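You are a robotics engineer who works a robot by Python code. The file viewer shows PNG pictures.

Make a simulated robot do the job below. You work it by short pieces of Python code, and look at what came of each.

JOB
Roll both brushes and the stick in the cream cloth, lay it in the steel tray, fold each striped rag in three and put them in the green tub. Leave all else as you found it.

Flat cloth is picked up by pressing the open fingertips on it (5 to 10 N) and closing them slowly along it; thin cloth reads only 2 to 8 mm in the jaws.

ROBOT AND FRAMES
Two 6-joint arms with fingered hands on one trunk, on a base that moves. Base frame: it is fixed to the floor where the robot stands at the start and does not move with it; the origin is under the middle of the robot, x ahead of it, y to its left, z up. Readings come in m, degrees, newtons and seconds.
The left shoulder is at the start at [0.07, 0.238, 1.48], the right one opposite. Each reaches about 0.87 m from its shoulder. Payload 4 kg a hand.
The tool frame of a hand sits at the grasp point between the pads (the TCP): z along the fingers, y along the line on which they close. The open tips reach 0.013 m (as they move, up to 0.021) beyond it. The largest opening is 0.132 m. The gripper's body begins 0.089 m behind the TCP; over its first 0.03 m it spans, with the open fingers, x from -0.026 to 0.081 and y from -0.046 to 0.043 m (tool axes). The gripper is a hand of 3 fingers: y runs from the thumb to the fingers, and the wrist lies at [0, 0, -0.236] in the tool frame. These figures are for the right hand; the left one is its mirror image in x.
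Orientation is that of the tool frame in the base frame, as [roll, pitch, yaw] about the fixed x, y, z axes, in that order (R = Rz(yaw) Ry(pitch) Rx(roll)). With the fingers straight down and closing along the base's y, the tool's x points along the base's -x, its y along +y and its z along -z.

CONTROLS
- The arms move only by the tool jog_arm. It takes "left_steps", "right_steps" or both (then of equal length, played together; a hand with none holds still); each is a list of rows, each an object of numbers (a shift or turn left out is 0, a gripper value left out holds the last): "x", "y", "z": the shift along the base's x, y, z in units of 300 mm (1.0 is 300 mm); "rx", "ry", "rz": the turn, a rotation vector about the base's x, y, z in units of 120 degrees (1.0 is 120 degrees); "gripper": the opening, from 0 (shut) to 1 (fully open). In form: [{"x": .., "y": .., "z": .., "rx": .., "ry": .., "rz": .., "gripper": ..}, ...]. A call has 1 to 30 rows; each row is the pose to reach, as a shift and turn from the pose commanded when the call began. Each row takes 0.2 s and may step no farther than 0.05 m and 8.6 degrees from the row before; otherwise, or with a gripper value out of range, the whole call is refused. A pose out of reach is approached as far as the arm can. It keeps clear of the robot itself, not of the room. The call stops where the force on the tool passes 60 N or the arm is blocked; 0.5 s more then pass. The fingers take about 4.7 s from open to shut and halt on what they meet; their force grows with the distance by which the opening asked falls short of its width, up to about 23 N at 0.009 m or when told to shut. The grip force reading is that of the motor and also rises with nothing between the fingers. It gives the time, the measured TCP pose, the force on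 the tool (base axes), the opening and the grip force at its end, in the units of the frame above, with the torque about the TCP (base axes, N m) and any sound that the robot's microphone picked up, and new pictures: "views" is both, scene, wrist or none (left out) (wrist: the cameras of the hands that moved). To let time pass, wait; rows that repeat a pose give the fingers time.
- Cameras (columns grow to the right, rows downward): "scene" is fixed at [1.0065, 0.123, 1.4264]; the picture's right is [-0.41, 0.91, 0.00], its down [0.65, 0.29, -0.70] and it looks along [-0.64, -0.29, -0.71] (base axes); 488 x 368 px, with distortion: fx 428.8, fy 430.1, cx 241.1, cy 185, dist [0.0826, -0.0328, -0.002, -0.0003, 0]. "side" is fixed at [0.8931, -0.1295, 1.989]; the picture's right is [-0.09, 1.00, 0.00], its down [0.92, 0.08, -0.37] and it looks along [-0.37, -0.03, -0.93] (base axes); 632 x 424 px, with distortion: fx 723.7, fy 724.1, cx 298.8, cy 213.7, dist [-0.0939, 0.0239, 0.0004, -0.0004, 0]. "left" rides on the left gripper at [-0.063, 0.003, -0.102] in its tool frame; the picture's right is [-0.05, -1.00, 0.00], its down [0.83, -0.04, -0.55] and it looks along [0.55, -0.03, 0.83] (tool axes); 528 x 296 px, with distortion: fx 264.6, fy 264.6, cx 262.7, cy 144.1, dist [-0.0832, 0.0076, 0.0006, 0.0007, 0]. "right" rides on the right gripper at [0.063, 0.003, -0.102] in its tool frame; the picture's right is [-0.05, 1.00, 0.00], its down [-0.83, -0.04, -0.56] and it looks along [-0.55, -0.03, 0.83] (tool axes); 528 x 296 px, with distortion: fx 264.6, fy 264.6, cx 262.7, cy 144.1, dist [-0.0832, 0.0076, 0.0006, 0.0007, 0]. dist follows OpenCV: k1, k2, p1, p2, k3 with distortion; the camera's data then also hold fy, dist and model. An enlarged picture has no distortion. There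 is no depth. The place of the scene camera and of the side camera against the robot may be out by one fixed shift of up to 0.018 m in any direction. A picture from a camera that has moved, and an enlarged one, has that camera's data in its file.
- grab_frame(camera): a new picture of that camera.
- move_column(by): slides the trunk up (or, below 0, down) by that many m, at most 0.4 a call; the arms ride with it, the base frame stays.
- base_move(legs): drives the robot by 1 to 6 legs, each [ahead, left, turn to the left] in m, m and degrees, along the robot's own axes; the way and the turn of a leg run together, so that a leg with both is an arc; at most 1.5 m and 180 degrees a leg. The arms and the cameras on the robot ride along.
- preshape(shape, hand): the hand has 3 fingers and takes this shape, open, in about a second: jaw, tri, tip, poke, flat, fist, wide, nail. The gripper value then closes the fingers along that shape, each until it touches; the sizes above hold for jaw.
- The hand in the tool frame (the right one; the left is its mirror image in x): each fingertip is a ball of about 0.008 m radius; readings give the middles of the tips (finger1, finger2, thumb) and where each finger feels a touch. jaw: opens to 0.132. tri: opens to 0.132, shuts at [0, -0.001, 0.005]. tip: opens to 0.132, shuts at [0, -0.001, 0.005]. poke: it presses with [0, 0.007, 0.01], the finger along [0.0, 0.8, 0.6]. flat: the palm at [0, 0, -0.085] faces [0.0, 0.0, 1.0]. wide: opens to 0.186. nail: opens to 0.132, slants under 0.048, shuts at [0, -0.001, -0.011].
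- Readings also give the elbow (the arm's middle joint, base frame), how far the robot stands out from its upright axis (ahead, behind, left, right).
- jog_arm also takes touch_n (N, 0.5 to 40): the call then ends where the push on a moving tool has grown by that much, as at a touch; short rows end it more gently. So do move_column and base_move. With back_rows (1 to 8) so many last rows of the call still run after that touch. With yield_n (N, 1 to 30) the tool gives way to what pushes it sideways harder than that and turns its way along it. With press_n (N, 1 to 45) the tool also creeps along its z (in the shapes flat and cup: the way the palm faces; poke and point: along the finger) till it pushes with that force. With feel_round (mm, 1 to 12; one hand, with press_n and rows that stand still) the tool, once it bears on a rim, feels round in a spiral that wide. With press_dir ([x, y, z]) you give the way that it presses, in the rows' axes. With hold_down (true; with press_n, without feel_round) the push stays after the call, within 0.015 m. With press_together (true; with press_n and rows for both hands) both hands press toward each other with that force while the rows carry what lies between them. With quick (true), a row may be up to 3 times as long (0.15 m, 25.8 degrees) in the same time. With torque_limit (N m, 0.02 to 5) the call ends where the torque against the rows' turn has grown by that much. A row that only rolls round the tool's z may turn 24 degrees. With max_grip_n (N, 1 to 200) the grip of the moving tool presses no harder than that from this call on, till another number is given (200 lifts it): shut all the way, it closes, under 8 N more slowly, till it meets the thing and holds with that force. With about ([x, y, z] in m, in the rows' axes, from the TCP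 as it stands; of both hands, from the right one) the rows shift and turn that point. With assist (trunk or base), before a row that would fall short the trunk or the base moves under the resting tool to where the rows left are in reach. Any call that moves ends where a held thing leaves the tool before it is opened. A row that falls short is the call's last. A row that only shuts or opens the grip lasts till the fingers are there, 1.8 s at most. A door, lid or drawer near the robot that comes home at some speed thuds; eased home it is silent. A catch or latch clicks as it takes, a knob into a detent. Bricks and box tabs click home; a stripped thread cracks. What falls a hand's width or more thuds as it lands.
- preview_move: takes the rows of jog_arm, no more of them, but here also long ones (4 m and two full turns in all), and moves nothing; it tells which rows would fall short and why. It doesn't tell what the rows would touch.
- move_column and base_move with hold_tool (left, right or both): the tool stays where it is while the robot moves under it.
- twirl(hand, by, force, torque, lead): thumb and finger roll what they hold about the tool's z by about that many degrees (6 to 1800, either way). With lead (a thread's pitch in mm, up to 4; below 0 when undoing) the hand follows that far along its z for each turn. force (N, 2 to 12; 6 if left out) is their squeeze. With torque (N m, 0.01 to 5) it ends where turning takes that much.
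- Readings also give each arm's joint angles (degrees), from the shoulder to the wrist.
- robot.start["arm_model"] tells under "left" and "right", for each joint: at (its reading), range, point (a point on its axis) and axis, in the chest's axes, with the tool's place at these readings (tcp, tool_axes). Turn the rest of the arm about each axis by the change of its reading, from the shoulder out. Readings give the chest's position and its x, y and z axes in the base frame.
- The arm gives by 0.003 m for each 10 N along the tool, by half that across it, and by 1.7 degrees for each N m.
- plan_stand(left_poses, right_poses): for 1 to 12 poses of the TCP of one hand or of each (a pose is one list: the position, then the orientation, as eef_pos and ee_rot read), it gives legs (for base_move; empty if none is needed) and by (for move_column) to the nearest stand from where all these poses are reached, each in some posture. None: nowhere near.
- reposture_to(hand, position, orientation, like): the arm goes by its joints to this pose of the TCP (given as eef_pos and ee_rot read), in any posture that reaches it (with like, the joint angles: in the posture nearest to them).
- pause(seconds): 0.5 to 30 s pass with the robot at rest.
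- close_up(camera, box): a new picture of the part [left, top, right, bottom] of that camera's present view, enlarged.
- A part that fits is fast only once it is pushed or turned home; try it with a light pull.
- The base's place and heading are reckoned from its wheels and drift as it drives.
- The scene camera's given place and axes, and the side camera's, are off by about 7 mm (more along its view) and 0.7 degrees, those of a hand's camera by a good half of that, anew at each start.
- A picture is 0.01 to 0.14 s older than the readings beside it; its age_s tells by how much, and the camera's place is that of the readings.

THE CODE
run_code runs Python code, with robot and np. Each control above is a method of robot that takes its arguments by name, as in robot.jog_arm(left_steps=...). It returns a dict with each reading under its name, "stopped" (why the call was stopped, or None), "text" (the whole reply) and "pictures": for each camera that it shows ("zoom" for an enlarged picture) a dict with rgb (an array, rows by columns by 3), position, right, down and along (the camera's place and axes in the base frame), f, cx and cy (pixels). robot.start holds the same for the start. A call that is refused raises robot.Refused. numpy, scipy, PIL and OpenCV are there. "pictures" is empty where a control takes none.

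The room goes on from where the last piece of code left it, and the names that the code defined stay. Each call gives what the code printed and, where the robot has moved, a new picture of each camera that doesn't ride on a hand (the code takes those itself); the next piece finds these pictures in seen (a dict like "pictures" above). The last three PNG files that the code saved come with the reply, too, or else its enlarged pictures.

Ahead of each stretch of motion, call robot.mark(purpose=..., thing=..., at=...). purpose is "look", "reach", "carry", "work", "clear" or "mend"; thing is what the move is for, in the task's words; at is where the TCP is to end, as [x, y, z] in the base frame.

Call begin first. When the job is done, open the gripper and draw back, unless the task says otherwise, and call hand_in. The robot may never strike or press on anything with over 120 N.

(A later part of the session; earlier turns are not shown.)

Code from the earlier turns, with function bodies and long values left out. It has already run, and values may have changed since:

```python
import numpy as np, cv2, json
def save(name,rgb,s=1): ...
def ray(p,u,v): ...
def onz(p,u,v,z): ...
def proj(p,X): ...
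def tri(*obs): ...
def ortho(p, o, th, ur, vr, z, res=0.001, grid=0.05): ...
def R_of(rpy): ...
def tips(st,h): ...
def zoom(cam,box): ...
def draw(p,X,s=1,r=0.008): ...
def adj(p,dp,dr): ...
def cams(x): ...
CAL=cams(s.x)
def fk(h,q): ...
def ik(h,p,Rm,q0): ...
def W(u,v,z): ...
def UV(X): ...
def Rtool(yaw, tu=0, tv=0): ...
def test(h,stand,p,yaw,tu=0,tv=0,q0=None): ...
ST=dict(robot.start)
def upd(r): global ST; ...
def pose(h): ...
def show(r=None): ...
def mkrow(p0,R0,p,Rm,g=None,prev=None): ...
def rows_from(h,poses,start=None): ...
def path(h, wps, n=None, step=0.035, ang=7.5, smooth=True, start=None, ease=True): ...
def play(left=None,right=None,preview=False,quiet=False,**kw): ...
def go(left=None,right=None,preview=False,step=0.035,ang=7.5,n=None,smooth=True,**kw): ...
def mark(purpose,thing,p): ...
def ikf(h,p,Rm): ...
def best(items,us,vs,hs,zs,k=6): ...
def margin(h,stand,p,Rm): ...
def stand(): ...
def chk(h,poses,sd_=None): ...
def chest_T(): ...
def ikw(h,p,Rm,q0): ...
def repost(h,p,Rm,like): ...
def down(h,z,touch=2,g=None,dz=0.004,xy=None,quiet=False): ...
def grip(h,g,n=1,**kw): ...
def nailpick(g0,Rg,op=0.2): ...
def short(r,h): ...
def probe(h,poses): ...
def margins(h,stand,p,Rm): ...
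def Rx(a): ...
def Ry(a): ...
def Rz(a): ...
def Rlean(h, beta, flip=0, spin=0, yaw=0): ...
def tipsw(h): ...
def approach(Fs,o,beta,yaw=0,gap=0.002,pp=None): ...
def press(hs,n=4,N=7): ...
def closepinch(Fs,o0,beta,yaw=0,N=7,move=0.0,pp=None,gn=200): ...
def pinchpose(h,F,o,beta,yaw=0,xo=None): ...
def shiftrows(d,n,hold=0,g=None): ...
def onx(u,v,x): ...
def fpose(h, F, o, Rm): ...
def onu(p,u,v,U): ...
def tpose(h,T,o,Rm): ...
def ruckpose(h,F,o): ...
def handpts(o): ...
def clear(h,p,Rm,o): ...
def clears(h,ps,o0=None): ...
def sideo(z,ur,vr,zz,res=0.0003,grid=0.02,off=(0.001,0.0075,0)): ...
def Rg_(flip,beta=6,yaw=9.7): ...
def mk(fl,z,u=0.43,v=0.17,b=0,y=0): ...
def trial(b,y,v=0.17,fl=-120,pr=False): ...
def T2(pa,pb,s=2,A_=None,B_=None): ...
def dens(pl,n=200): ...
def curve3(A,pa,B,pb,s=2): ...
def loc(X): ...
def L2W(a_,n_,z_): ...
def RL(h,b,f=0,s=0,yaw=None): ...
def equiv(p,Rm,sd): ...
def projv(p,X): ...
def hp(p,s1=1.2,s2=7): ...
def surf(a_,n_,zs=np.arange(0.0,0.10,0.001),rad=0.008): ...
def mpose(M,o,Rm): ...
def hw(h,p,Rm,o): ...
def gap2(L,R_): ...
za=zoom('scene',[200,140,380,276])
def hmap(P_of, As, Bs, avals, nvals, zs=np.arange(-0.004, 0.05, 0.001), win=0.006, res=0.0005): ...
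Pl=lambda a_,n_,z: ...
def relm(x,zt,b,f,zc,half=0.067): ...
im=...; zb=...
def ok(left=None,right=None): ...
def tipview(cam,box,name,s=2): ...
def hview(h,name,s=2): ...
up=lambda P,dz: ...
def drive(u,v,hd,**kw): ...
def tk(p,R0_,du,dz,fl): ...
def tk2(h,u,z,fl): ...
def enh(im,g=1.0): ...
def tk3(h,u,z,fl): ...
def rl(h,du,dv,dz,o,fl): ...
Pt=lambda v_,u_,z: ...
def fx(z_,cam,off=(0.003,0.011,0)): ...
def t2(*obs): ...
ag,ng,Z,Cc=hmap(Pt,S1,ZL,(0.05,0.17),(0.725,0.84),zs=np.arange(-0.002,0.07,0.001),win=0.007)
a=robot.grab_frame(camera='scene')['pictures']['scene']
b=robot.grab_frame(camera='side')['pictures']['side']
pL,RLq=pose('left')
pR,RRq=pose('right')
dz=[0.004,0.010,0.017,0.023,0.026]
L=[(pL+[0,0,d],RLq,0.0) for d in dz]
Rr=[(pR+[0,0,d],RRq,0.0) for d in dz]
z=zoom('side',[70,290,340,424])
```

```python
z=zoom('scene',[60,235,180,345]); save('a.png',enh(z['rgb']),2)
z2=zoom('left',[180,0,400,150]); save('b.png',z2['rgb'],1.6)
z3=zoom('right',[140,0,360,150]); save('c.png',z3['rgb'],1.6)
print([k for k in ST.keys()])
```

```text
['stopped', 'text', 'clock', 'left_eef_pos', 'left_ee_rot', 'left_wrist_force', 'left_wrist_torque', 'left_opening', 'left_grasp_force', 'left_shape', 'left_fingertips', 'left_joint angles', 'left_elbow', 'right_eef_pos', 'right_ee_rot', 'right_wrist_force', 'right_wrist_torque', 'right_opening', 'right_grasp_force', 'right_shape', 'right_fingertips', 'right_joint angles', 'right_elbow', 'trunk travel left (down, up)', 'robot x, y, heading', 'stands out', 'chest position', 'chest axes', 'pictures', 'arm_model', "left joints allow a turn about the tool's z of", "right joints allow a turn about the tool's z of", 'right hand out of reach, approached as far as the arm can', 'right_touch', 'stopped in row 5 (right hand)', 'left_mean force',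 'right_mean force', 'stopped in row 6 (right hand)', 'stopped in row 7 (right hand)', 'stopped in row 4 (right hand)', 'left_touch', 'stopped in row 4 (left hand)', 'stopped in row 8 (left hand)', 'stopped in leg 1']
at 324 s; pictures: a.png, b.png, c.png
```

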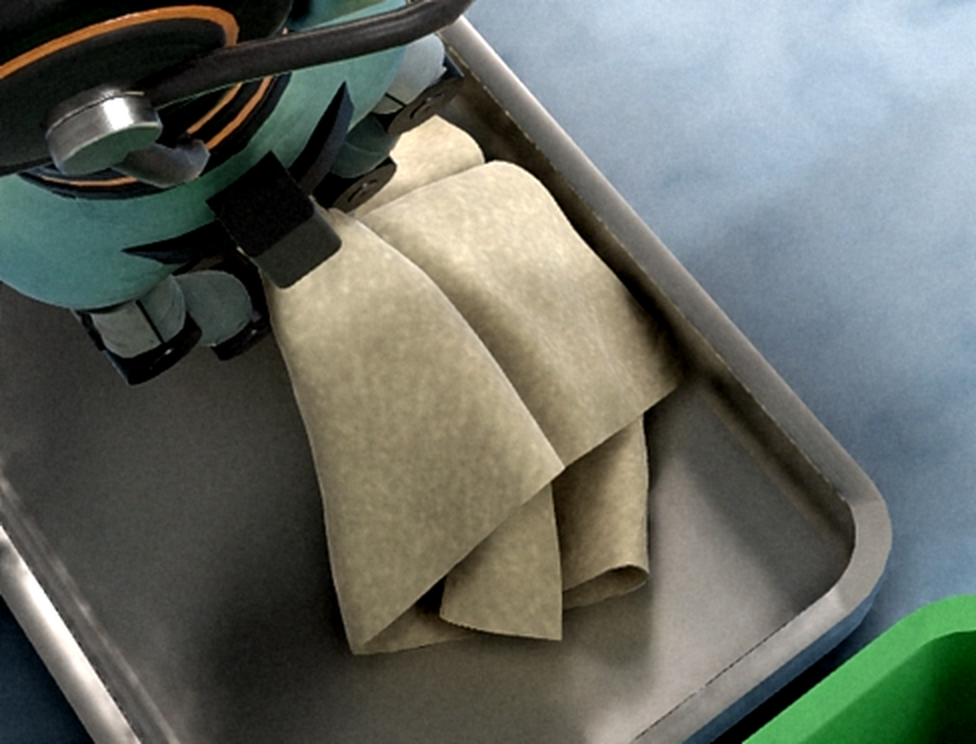

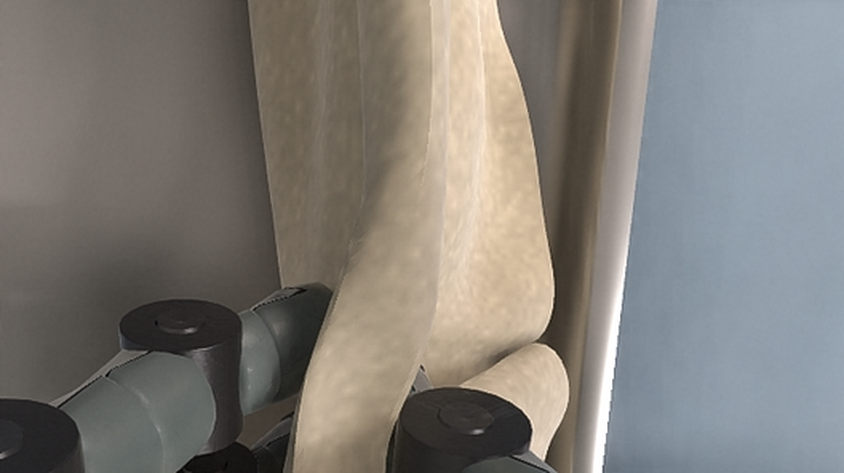

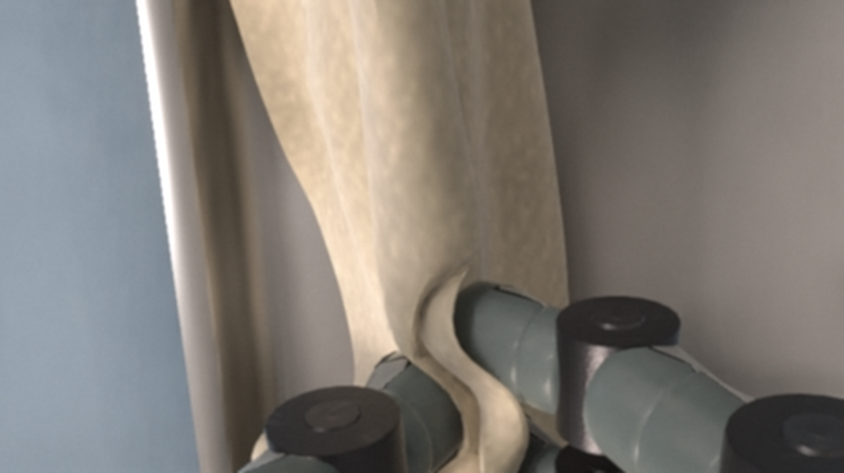

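```python
import matplotlib
matplotlib.use('Agg')
import matplotlib.pyplot as plt
za=adj(zoom('left',[170,0,390,124]),*CAL['left']); zb=zoom('right',[140,0,360,124])
ag,ng,Hm,Cm=hmap(Pt,za,zb,(0.005,0.08),(0.74,0.85),zs=np.arange(0.0,0.10,0.001))
fig,ax=plt.subplots(1,3,figsize=(16,6))
im=ax[0].imshow(np.where(Cm>0.3,Hm,np.nan),extent=[ag[0],ag[-1],ng[0],ng[-1]],origin='lower',cmap='turbo');plt.colorbar(im,ax=ax[0])
ax[1].imshow(Cm,extent=[ag[0],ag[-1],ng[0],ng[-1]],origin='lower')
for v in (0.025,0.04,0.055):
    i=np.argmin(abs(ag-v)); m=Cm[:,i]>0.3; ax[2].plot(ng[m],Hm[m,i]+0.78,'.',label=str(v))
ax[2].set_aspect('equal');ax[2].legend();ax[2].grid();plt.savefig('a.png',dpi=70)
```

```text
Traceback (most recent call last):
  File "code142", line 1, in <module>
    import matplotlib
ModuleNotFoundError: No module named 'matplotlib'
at 324 s; pictures: none, as the robot has not moved
```

```python
za=adj(zoom('left',[170,0,390,124]),*CAL['left']); zb=zoom('right',[140,0,360,124])
ag,ng,Hm,Cm=hmap(Pt,za,zb,(0.005,0.08),(0.74,0.85),zs=np.arange(0.0,0.10,0.001))
for v in (0.025,0.04,0.055):
    i=np.argmin(abs(ag-v)); print(v,[(round(ng[j],3),int(round(Hm[j,i]*1000)),round(float(Cm[j,i]),1)) for j in range(20,len(ng)-20,8)])
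save('a.png',za['rgb'],1.5);save('b.png',zb['rgb'],1.5)
```

```text
0.025 [(np.float64(0.75), 0, 0.3), (np.float64(0.754), 31, 0.4), (np.float64(0.758), 33, 0.7), (np.float64(0.762), 33, 0.4), (np.float64(0.766), 37, 0.1), (np.float64(0.77), 58, 0.0), (np.float64(0.774), 0, 0.2), (np.float64(0.778), 0, 0.3), (np.float64(0.782), 21, 0.3), (np.float64(0.786), 23, 0.3), (np.float64(0.79), 28, 0.3), (np.float64(0.794), 28, 0.0), (np.float64(0.798), 34, 0.0), (np.float64(0.802), 34, 0.1), (np.float64(0.806), 50, 0.0), (np.float64(0.81), 50, 0.0), (np.float64(0.814), 0, 0.1), (np.float64(0.818), 0, 0.1), (np.float64(0.822), 1, 0.1), (np.float64(0.826), 21, 0.1), (np.float64(0.83), 22, 0.1), (np.float64(0.834), 3, 0.2), (np.float64(0.838), 3, 0.2)]
0.04 [(np.float64(0.75), 87, 0.0), (np.float64(0.754), 38, 0.5), (np.float64(0.758), 40, 0.5), (np.float64(0.762), 41, 0.3), (np.float64(0.766), 45, 0.1), (np.float64(0.77), 65, 0.1), (np.float64(0.774), 66, 0.2), (np.float64(0.778), 69, 0.2), (np.float64(0.782), 78, 0.3), (np.float64(0.786), 78, 0.3), (np.float64(0.79), 79, 0.1), (np.float64(0.794), 99, -0.0), (np.float64(0.798), 99, -0.0), (np.float64(0.802), 59, 0.1), (np.float64(0.806), 59, 0.6), (np.float64(0.81), 59, 0.8), (np.float64(0.814), 59, 0.5), (np.float64(0.818), 6, 0.2), (np.float64(0.822), 10, 0.1), (np.float64(0.826), 61, 0.1), (np.float64(0.83), 61, 0.2), (np.float64(0.834), 44, 0.1), (np.float64(0.838), 0, 0.1)]
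0.055 [(np.float64(0.75), 16, 0.1), (np.float64(0.754), 45, 0.3), (np.float64(0.758), 47, 0.3), (np.float64(0.762), 50, 0.2), (np.float64(0.766), 6, 0.2), (np.float64(0.77), 6, 0.4), (np.float64(0.774), 8, 0.5), (np.float64(0.778), 9, 0.3), (np.float64(0.782), 55, 0.0), (np.float64(0.786), 28, 0.1), (np.float64(0.79), 46, 0.1), (np.float64(0.794), 56, 0.0), (np.float64(0.798), 0, 0.0), (np.float64(0.802), 57, 0.0), (np.float64(0.806), 50, 0.1), (np.float64(0.81), 2, 0.2), (np.float64(0.814), 2, 0.3), (np.float64(0.818), 1, 0.2), (np.float64(0.822), 7, 0.1), (np.float64(0.826), 7, 0.1), (np.float64(0.83), 17, 0.1), (np.float64(0.834), 24, 0.2), (np.float64(0.838), 14, 0.1)]
at 324 s; pictures: a.png, b.png
```

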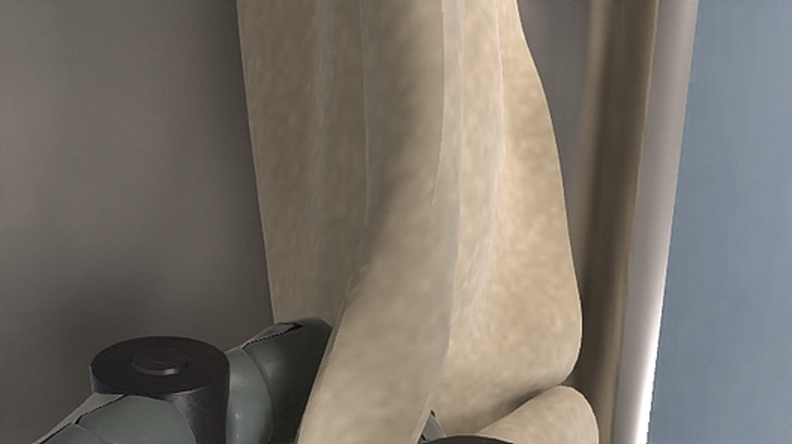

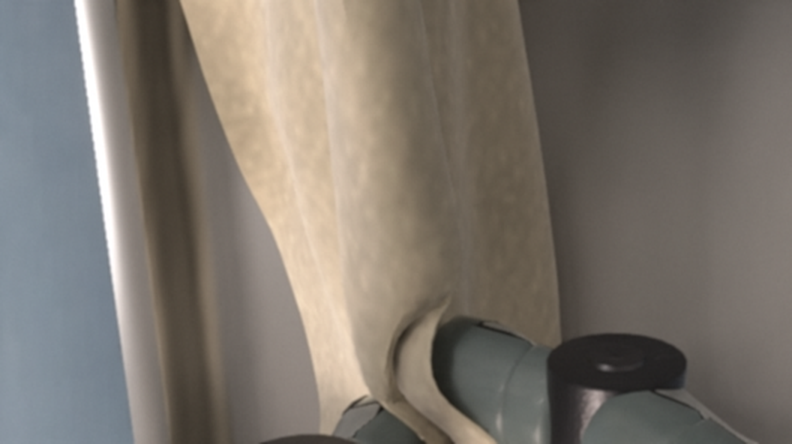

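```python
A2=robot.grab_frame(camera='left')['pictures']['left']; B2=robot.grab_frame(camera='right')['pictures']['right']
pL,RLq=pose('left'); pR,RRq=pose('right')
dz=[0.004,0.010,0.015,0.017]
L=[(pL+[0,0,d],RLq,0.0) for d in dz]; Rr=[(pR+[0,0,d],RRq,0.0) for d in dz]
print(chk('left',L),chk('right',Rr))
r=play(left=L,right=Rr)
A3=robot.grab_frame(camera='left')['pictures']['left']; B3=robot.grab_frame(camera='right')['pictures']['right']
save('a.png',np.hstack([A2['rgb'][:,150:400],A3['rgb'][:,150:400]]),2)
save('b.png',np.hstack([B2['rgb'][:,130:380],B3['rgb'][:,130:380]]),2)
z=zoom('scene',[60,235,180,345]); save('c.png',enh(z['rgb']),2)
```

```text
(0.028, 'wrist', 3) (0.027, 'wrist', 3)
left uvz [0.7967 0.0967 0.8692] z [-0.15 -0.36 -0.92] y [ 0.99 -0.   -0.16] open 0.0 gf 16.3 F [0.8 0.1 1.3] q [41.2, -11.6, 0.0, 61.8, 14.2, -108.7, 13.3]
right uvz [ 0.7968 -0.015   0.8694] z [-0.14  0.36 -0.92] y [ 0.99  0.   -0.15] open 0.0 gf 16.1 F [-0.4 -0.3  0.6] q [40.4, -11.0, 0.0, 63.5, 14.6, -109.0, 13.5]
t 324.8 stopped None chest [0.221 0.041 1.261] base [0.2153, -0.0497, -23.3]
  | left joints allow a turn about the tool's z of: [180.0, -160.0]
  | right joints allow a turn about the tool's z of: [150.0, -180.0]
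at 325 s; pictures: scene, side, a.png, b.png, c.png
```

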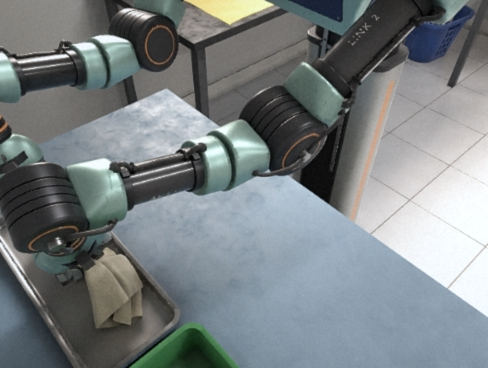

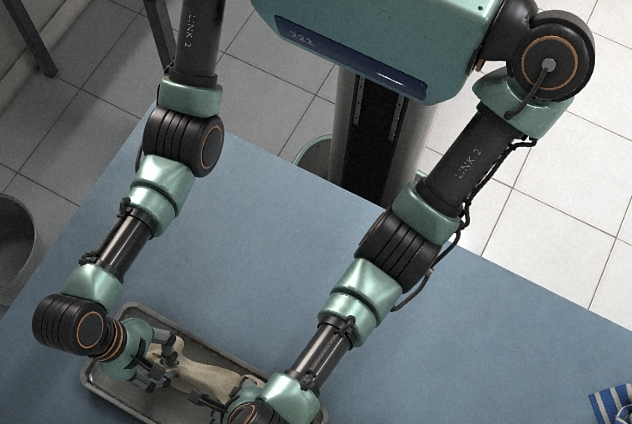

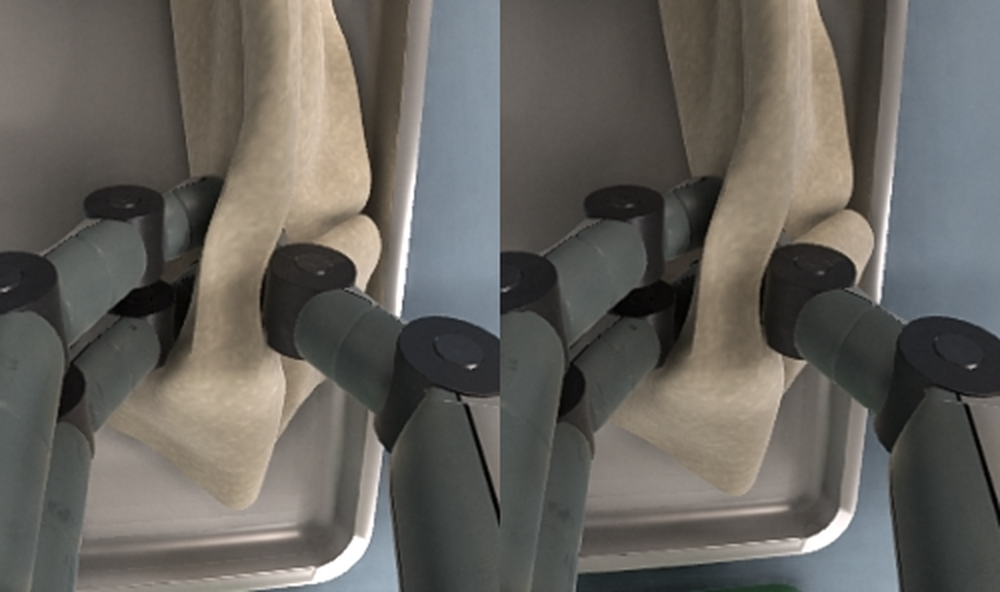

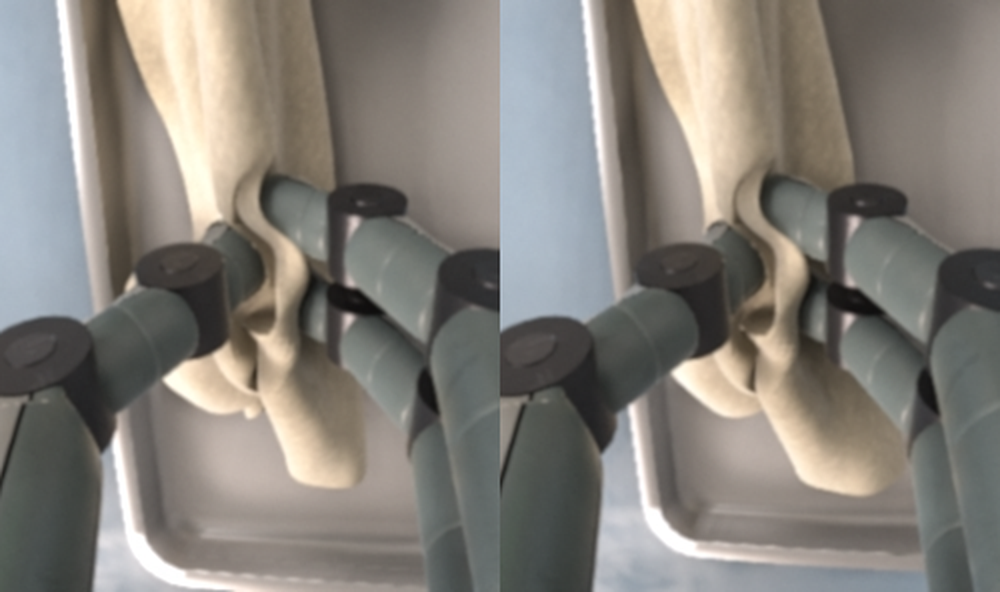

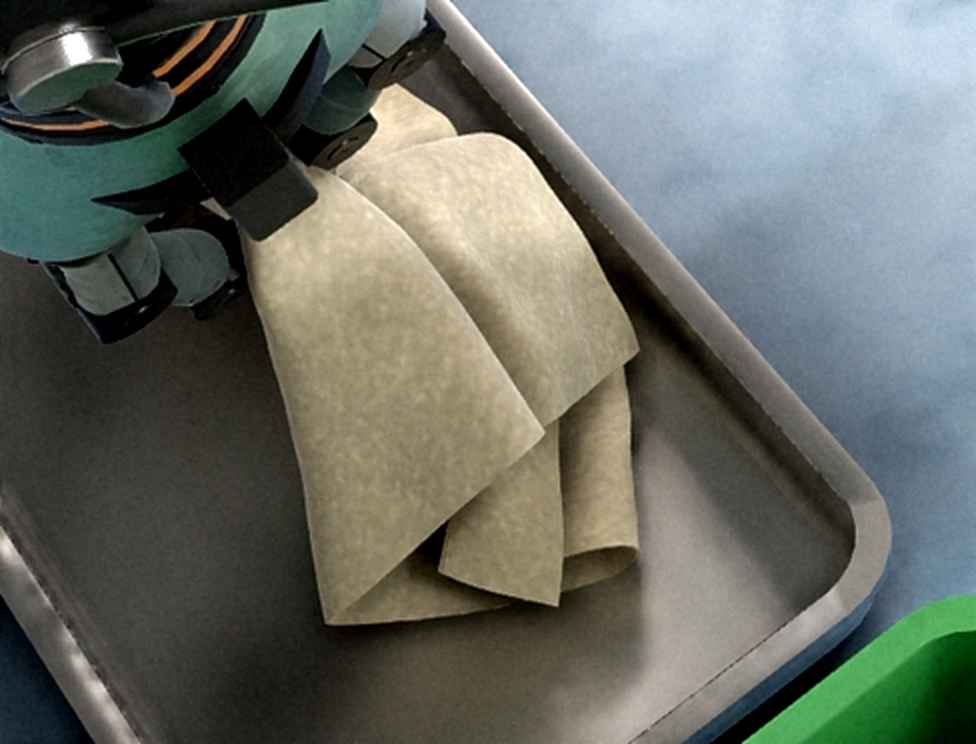

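```python
vc=0.041
for su,sz in [(0.088,1.32),(0.05,1.30),(0.02,1.28),(0.0,1.26),(-0.05,1.26)]:
    sd=(su,vc,0,sz)
    print('stand',sd)
    for b,f in [(21,9),(30,9),(35,9),(40,9),(45,9),(35,-15),(40,-15),(35,25),(40,25)]:
        ps=[(np.array([u_,vc+0.056,z_]),Rlean('left',b,f)) for u_,z_ in [(0.39,0.87),(0.41,0.825)]]
        print('  ',b,f,chk('left',ps,sd),end='')
    print()
    Re=Rlean('left',40,-80)
    ps=[(tpose('left',(0.342,vc+0.085,0.7435),0.044,Re),Re),(tpose('left',(0.347,vc+0.085,0.779),0,Re),Re)]
    print('   edge',chk('left',ps,sd),' low',chk('left',[(np.array([0.32,vc+0.085,0.72]),Re)],sd),' out',chk('left',[(np.array([0.28,vc+0.085,0.79]),Re)],sd),
      ' open',chk('left',[(np.array([0.53,vc+0.085,0.87]),Rlean('left',40,10))],sd))
```

```text
stand (0.088, 0.041, 0, 1.32)
   21 9 (-0.163, 'abd', 0)   30 9 (-0.082, 'abd', 0)   35 9 (-0.042, 'abd', 0)   40 9 (-0.005, 'abd', 0)   45 9 (0.027, 'abd', 0)   35 -15 (-0.081, 'abd', 0)   40 -15 (-0.027, 'abd', 0)   35 25 (-0.029, 'wrist', 0)   40 25 (-0.014, 'wrist', 0)
   edge (0.057, 'abd', 0)  low (0.055, 'abd', 0)  out (0.055, 'abd', 0)  open (0.033, 'wrist', 0)
stand (0.05, 0.041, 0, 1.3)
   21 9 (-0.138, 'abd', 0)   30 9 (-0.068, 'abd', 0)   35 9 (-0.032, 'abd', 0)   40 9 (0.002, 'abd', 0)   45 9 (0.027, 'wrist', 0)   35 -15 (-0.073, 'abd', 0)   40 -15 (-0.023, 'abd', 0)   35 25 (-0.036, 'wrist', 0)   40 25 (-0.022, 'wrist', 0)
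   edge (0.057, 'abd', 0)  low (0.055, 'abd', 0)  out (0.055, 'abd', 0)  open (0.03, 'wrist', 0)
stand (0.02, 0.041, 0, 1.28)
   21 9 (-0.12, 'abd', 0)   30 9 (-0.057, 'abd', 0)   35 9 (-0.024, 'abd', 0)   40 9 (0.002, 'wrist', 0)   45 9 (0.018, 'wrist', 0)   35 -15 (-0.065, 'abd', 0)   40 -15 (-0.018, 'abd', 0)   35 25 (-0.042, 'wrist', 0)   40 25 (-0.028, 'wrist', 0)
   edge (0.057, 'abd', 0)  low (0.055, 'abd', 0)  out (0.054, 'abd', 0)  open (0.028, 'wrist', 0)
stand (0.0, 0.041, 0, 1.26)
   21 9 (-0.111, 'abd', 0)   30 9 (-0.051, 'abd', 0)   35 9 (-0.022, 'wrist', 0)   40 9 (-0.007, 'wrist', 0)   45 9 (0.01, 'wrist', 0)   35 -15 (-0.062, 'abd', 0)   40 -15 (-0.016, 'abd', 0)   35 25 (-0.049, 'wrist', 0)   40 25 (-0.034, 'wrist', 0)
   edge (0.057, 'abd', 0)  low (0.055, 'abd', 0)  out (0.054, 'abd', 0)  open (0.025, 'wrist', 0)
stand (-0.05, 0.041, 0, 1.26)
   21 9 (-0.074, 'abd', 0)   30 9 (-0.028, 'abd', 0)   35 9 (-0.01, 'wrist', 0)   40 9 (0.003, 'wrist', 0)   45 9 (0.017, 'wrist', 0)   35 -15 (-0.032, 'abd', 0)   40 -15 (0.003, 'abd', 0)   35 25 (-0.034, 'wrist', 0)   40 25 (-0.022, 'wrist', 0)
   edge (0.057, 'abd', 0)  low (0.055, 'abd', 0)  out (0.054, 'abd', 0)  open (0.046, 'far', 0)
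at 325 s; pictures: none, as the robot has not moved
```

```python
mark('mend','roll in the cream cloth (wind it snug)',(0.41,0.097,0.865))
r=upd(robot.move_column(by=0.059)); show(r)
s=stand(); r=drive(0.088,s[1],0)
pL,RLq=pose('left'); pR,RRq=pose('right'); print(pL,pR,stand())
vc=(pL[1]+pR[1])/2; hs_=(pL[1]-pR[1])/2
wl=[(np.array([0.56,vc+hs_,0.885]),Rlean('left',35,9),0),(np.array([0.415,vc+hs_,0.868]),Rlean('left',44,9),0)]
wr=[(np.array([0.56,vc-hs_,0.885]),Rlean('right',35,9),0),(np.array([0.415,vc-hs_,0.868]),Rlean('right',44,9),0)]
L=path('left',wl,n=14); Rr=path('right',wr,n=14)
print(chk('left',L),chk('right',Rr),ok(L,Rr))
hview('left','a.png'); hview('right','b.png')
```

```text
left uvz [0.7965 0.0972 0.9268] z [-0.15 -0.36 -0.92] y [ 0.99 -0.   -0.16] open 0.0 gf 15.7 F [ 0.6 -0.4  0.9] q [41.1, -11.5, 0.0, 61.8, 14.2, -108.6, 13.2]
right uvz [ 0.7971 -0.0149  0.9278] z [-0.14  0.36 -0.92] y [ 0.99  0.   -0.15] open 0.0 gf 15.4 F [-0.3  0.1  0.6] q [40.5, -11.0, 0.0, 63.2, 14.6, -108.9, 13.5]
t 326.3 stopped None chest [0.222 0.041 1.32 ] base [0.2153, -0.0497, -23.3]
left uvz [0.6594 0.0953 0.9277] z [-0.15 -0.36 -0.92] y [ 0.99 -0.   -0.16] open 0.0 gf 15.9 F [ 1.  -0.3  1. ] q [41.2, -11.5, 0.0, 61.7, 14.2, -108.6, 13.2]
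right uvz [ 0.6598 -0.0164  0.9287] z [-0.14  0.36 -0.92] y [ 0.99 -0.   -0.15] open 0.0 gf 15.7 F [-0.7  0.3  0.3] q [40.6, -11.2, 0.0, 63.0, 14.2, -109.0, 13.5]
t 328.2 stopped None chest [0.084 0.04  1.32 ] base [0.0911, 0.0032, -23.5]
[0.65937497 0.09533198 0.9277    ] [ 0.65975257 -0.01638309  0.9287    ] (np.float64(0.08406242099780173), np.float64(0.040149836562411334), 0.0, np.float64(1.3199))
(0.011, 'abd', 5) (0.016, 'abd', 5) True
at 328 s; pictures: scene, side, a.png, b.png
```

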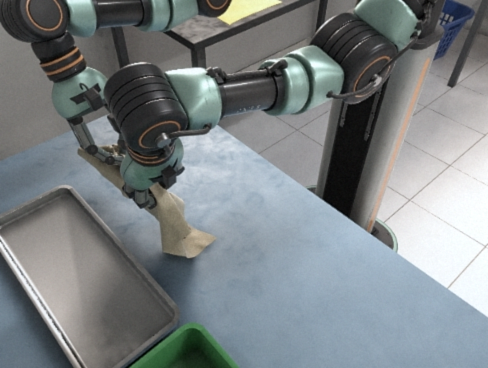

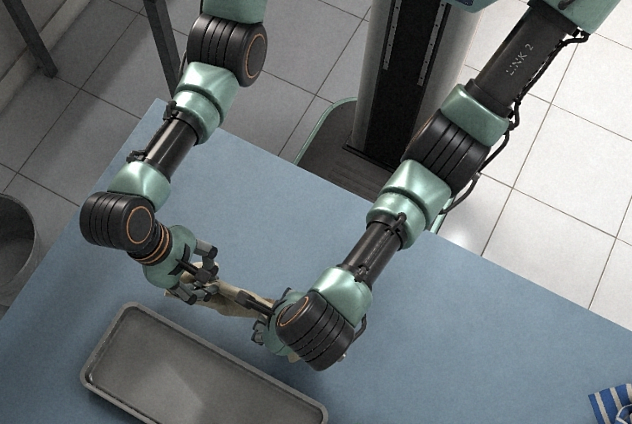

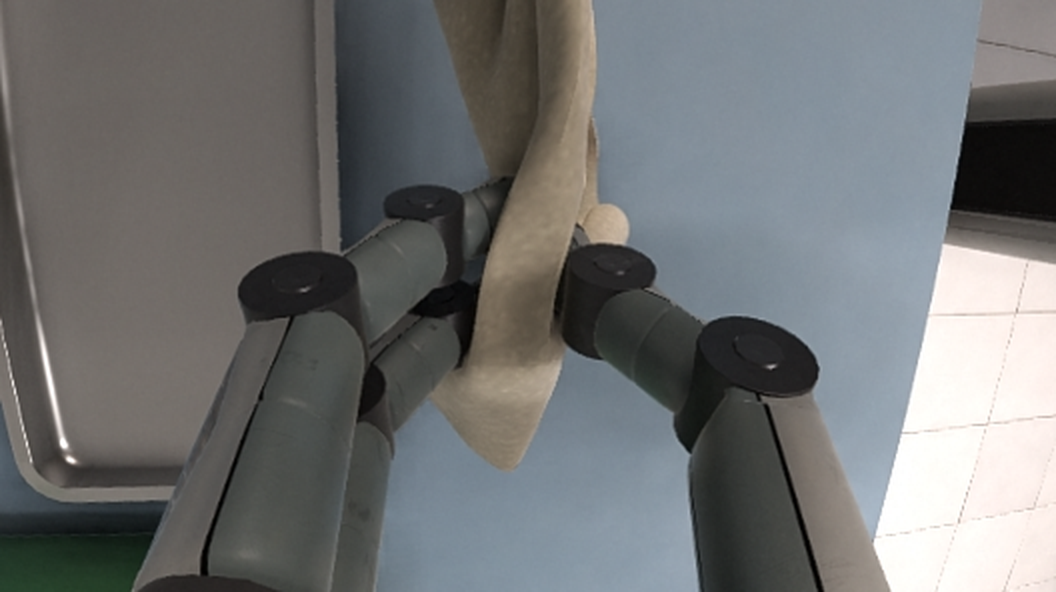

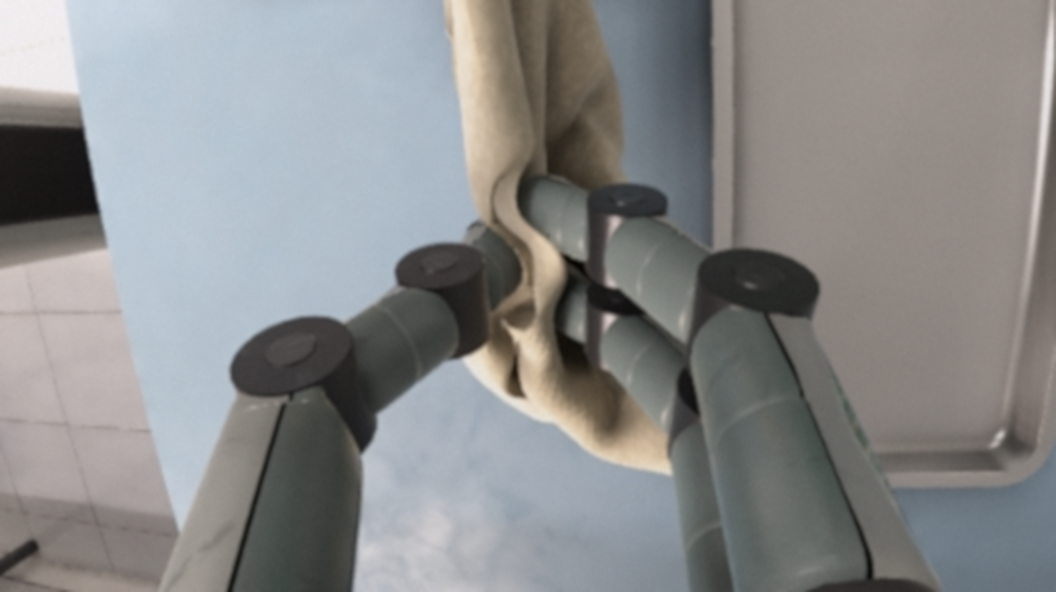

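```python
z=zoom('scene',[60,120,240,280]); save('a.png',enh(z['rgb']),2)
z2=zoom('side',[140,230,370,385]); save('b.png',enh(z2['rgb']),2)
ZS1,ZS2=z,z2
```

```text
at 329 s; pictures: a.png, b.png
```

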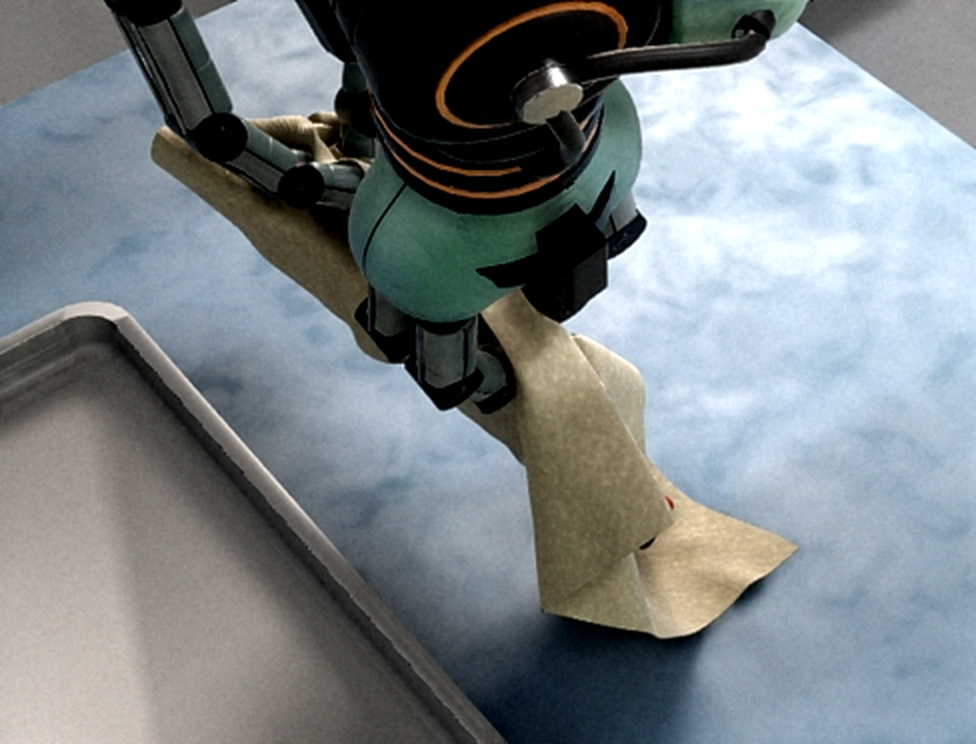

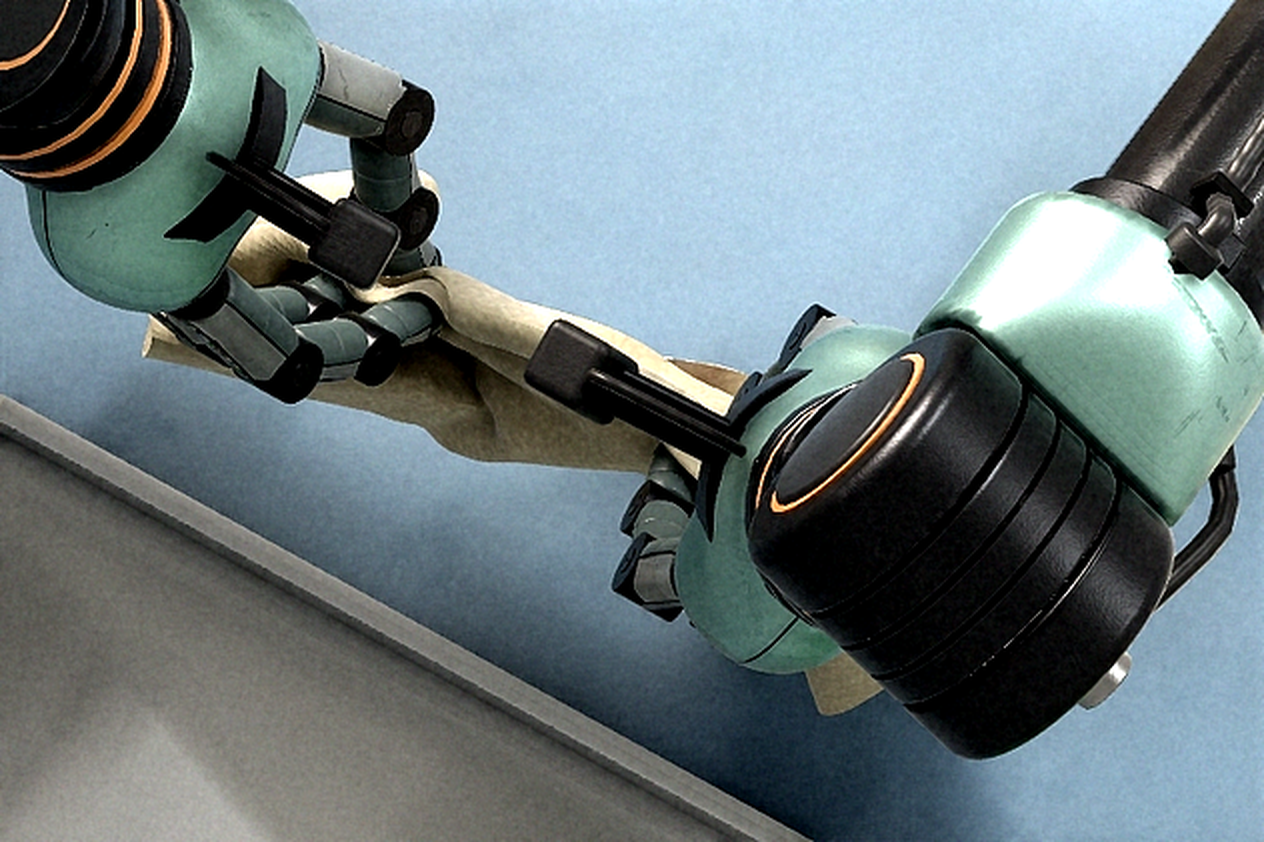

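```python
z=zoom('scene',[145,195,225,265]); save('a.png',enh(z['rgb']),2)
S1=fx(ZS1,'scene'); S2=fx(ZS2,'side')
for nm,(x,y) in dict(far=(542,610),mid=(665,637),near=(797,548),red=(668,503),tailc=(675,517)).items():
    print(nm,[UV(onz(S1,x/2,y/2,zz)).round(3) for zz in (0.78,0.80,0.82)])
print('far corner',t2((S1,542,610),(S2,825,713)))
print('right far corner',t2((S1,155,150),(S2,143,352)))
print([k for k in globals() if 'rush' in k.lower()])
```

```text
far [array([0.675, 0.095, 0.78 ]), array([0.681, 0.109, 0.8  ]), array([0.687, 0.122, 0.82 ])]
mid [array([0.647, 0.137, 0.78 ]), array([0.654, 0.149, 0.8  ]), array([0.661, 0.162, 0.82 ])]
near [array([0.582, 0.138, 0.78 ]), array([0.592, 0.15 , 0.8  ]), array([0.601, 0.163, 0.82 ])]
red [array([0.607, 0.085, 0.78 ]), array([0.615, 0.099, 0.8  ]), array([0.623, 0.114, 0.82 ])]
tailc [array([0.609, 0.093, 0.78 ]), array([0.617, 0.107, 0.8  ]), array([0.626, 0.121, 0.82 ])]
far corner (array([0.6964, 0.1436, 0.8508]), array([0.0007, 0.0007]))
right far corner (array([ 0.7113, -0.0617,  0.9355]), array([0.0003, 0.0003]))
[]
at 329 s; pictures: a.png
```

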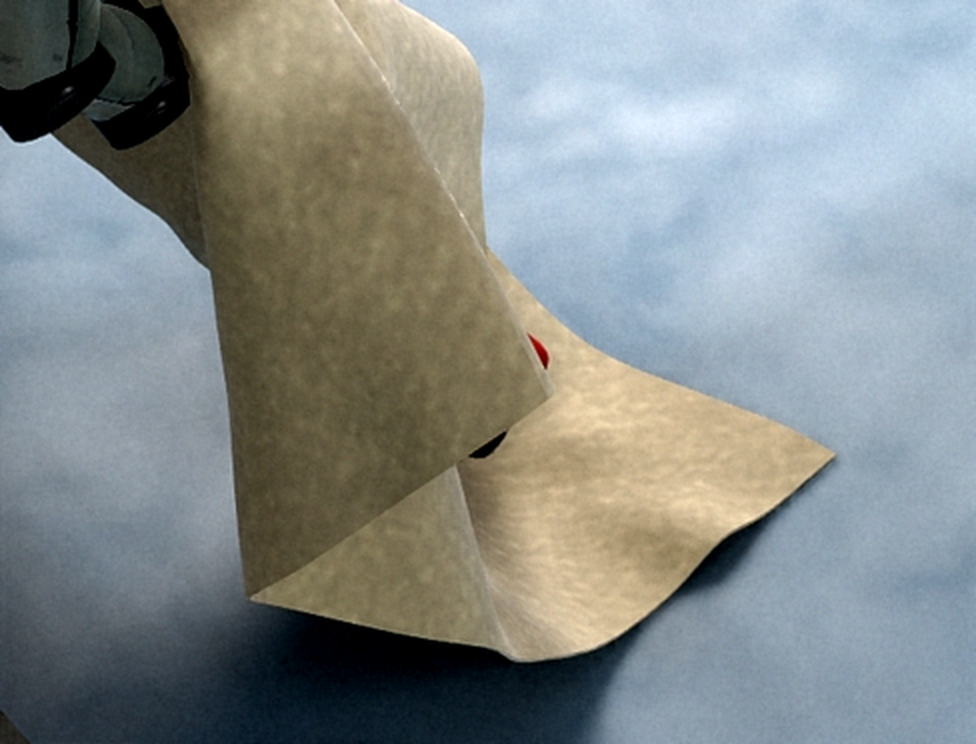

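```python
pL,RLq=pose('left'); pR,RRq=pose('right')
mark('mend','cream cloth with brushes and stick (set down)',(0.675,0.066,0.845))
wl=[(np.array([0.668,0.078,0.89]),RLq,0),(np.array([0.678,0.066,0.848]),RLq,0)]
wr=[(np.array([0.650,-0.032,0.89]),RRq,0),(np.array([0.643,-0.040,0.842]),RRq,0)]
L=path('left',wl,n=8); Rr=path('right',wr,n=8)
print(chk('left',L),chk('right',Rr))
if ok(L,Rr):
    r=play(left=L,right=Rr)
z=zoom('scene',[60,120,240,280]); save('a.png',enh(z['rgb']),2)
hview('left','b.png'); hview('right','c.png')
```

```text
(-0.0, 'far', 7) (0.03, 'wrist', 0)
left uvz [0.679  0.0652 0.8473] z [-0.15 -0.36 -0.92] y [ 0.99 -0.   -0.16] open 0.0 gf 15.4 F [ 0.  -0.8  1.6] q [49.5, -12.4, 0.0, 32.1, 14.2, -87.3, 9.7]
right uvz [ 0.6435 -0.0397  0.8415] z [-0.14  0.36 -0.92] y [ 0.99 -0.   -0.15] open 0.0 gf 16.4 F [0.3 0.9 1.4] q [35.0, -8.0, 0.0, 57.4, 15.3, -98.7, 8.2]
t 331.2 stopped None chest [0.085 0.04  1.32 ] base [0.0912, 0.0031, -23.5]
  | left joints allow a turn about the tool's z of: [180.0, -160.0]
  | right joints allow a turn about the tool's z of: [160.0, -180.0]
at 331 s; pictures: scene, side, a.png, b.png, c.png
```

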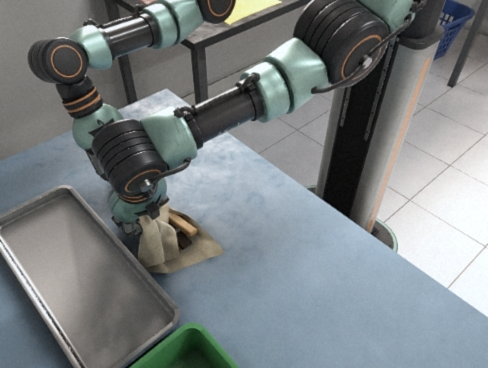

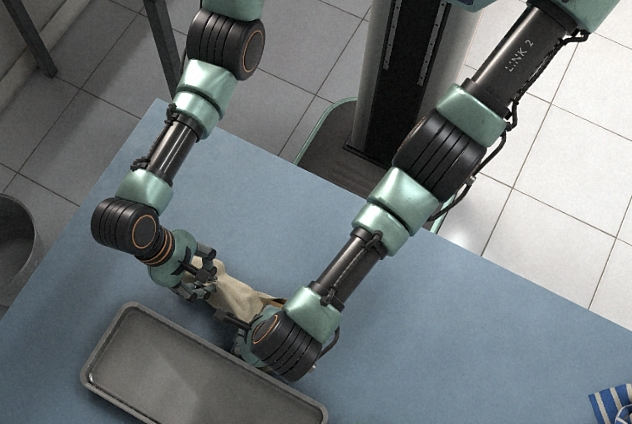

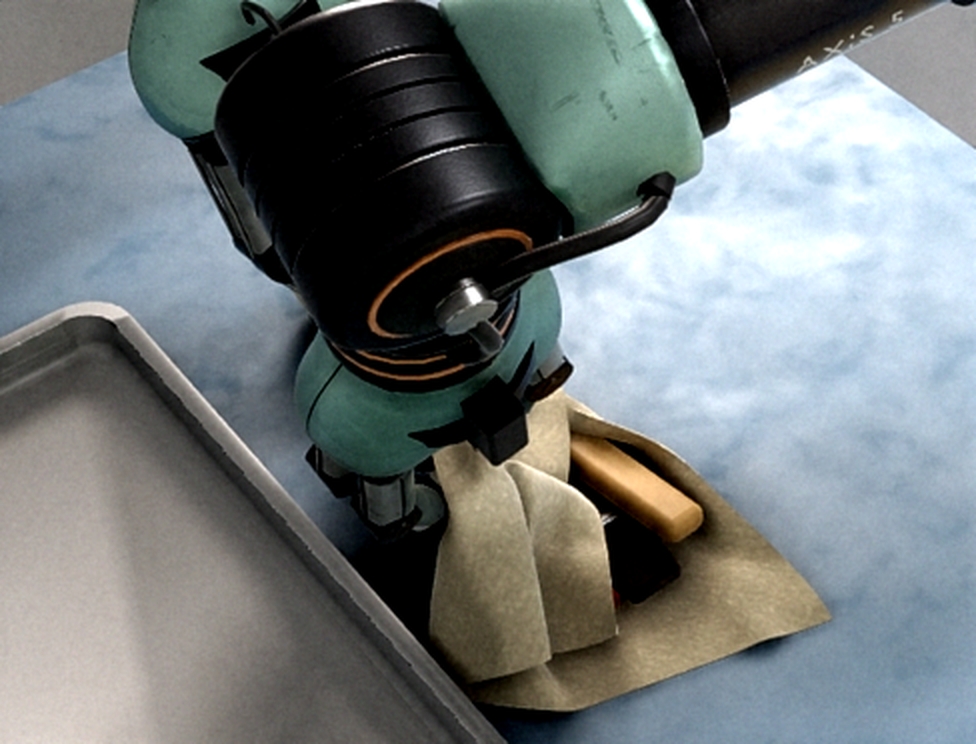

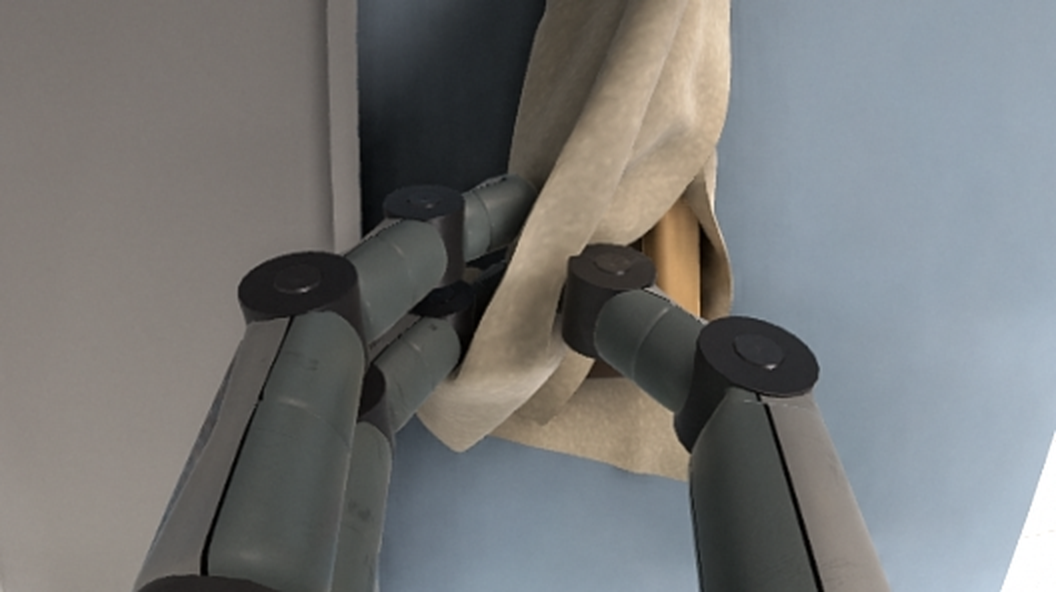

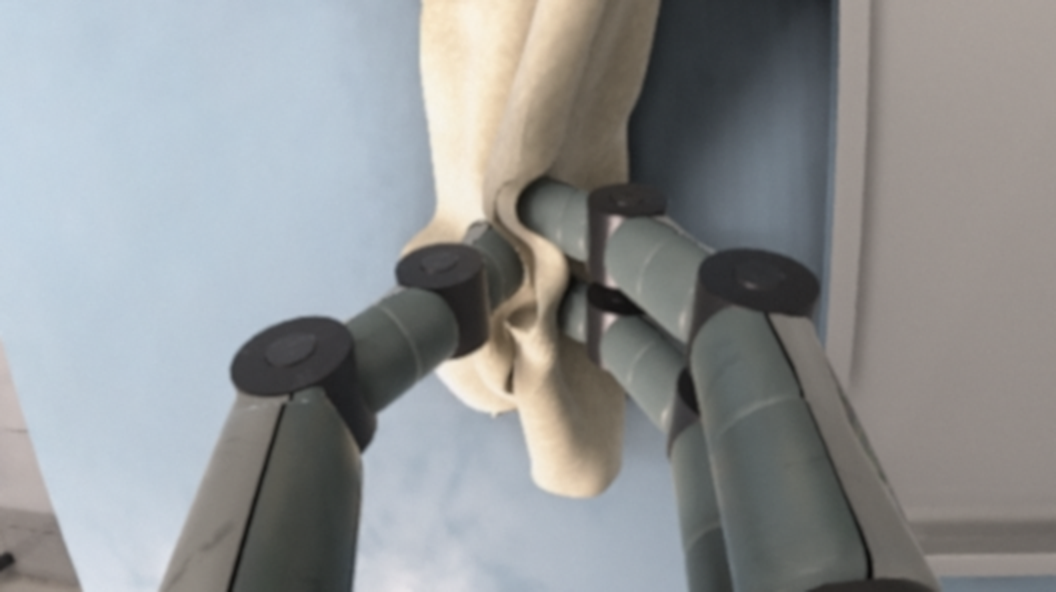

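```python
pL,RLq=pose('left'); pR,RRq=pose('right')
mark('mend','cream cloth (open it out)',(0.745,0.065,0.87))
g=0.045/0.132
Rr=[(pR,RRq,g)]*4+path('right',[(pR+[-0.005,-0.012,0.025],RRq,g),(pR+[-0.01,-0.035,0.05],Rlean('right',28,5),g)],n=10)
L=[(pL,RLq,0)]*6+path('left',[(np.array([0.71,0.066,0.872]),Rlean('left',22,-5),0),(np.array([0.748,0.066,0.868]),Rlean('left',23,-18),0)],n=8)
print(chk('left',L),chk('right',Rr))
if ok(L,Rr):
    r=play(left=L,right=Rr)
z=zoom('scene',[40,120,240,290]); save('a.png',enh(z['rgb']),2)
hview('left','b.png'); hview('right','c.png')
```

```text
(-0.001, 'far', 0) (0.038, 'wrist', 13)
left uvz [0.7473 0.0672 0.8679] z [ 0.29 -0.39 -0.87] y [0.95 0.   0.31] open 0.0 gf 15.9 F [0.7 0.5 1.3] q [37.2, -13.2, 0.0, 55.2, 11.0, -73.0, 1.0]
right uvz [ 0.6328 -0.0757  0.8917] z [-0.08  0.46 -0.88] y [ 1.    0.   -0.09] open 0.045 gf 0.0 F [-0.6 -1.1  0.9] q [29.5, -1.4, 0.0, 74.4, 27.7, -106.4, 9.3]
t 335.4 stopped None chest [0.085 0.04  1.32 ] base [0.0912, 0.0031, -23.5]
  | left joints allow a turn about the tool's z of: [170.0, -170.0]
  | right joints allow a turn about the tool's z of: [160.0, -180.0]
at 336 s; pictures: scene, side, a.png, b.png, c.png
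```

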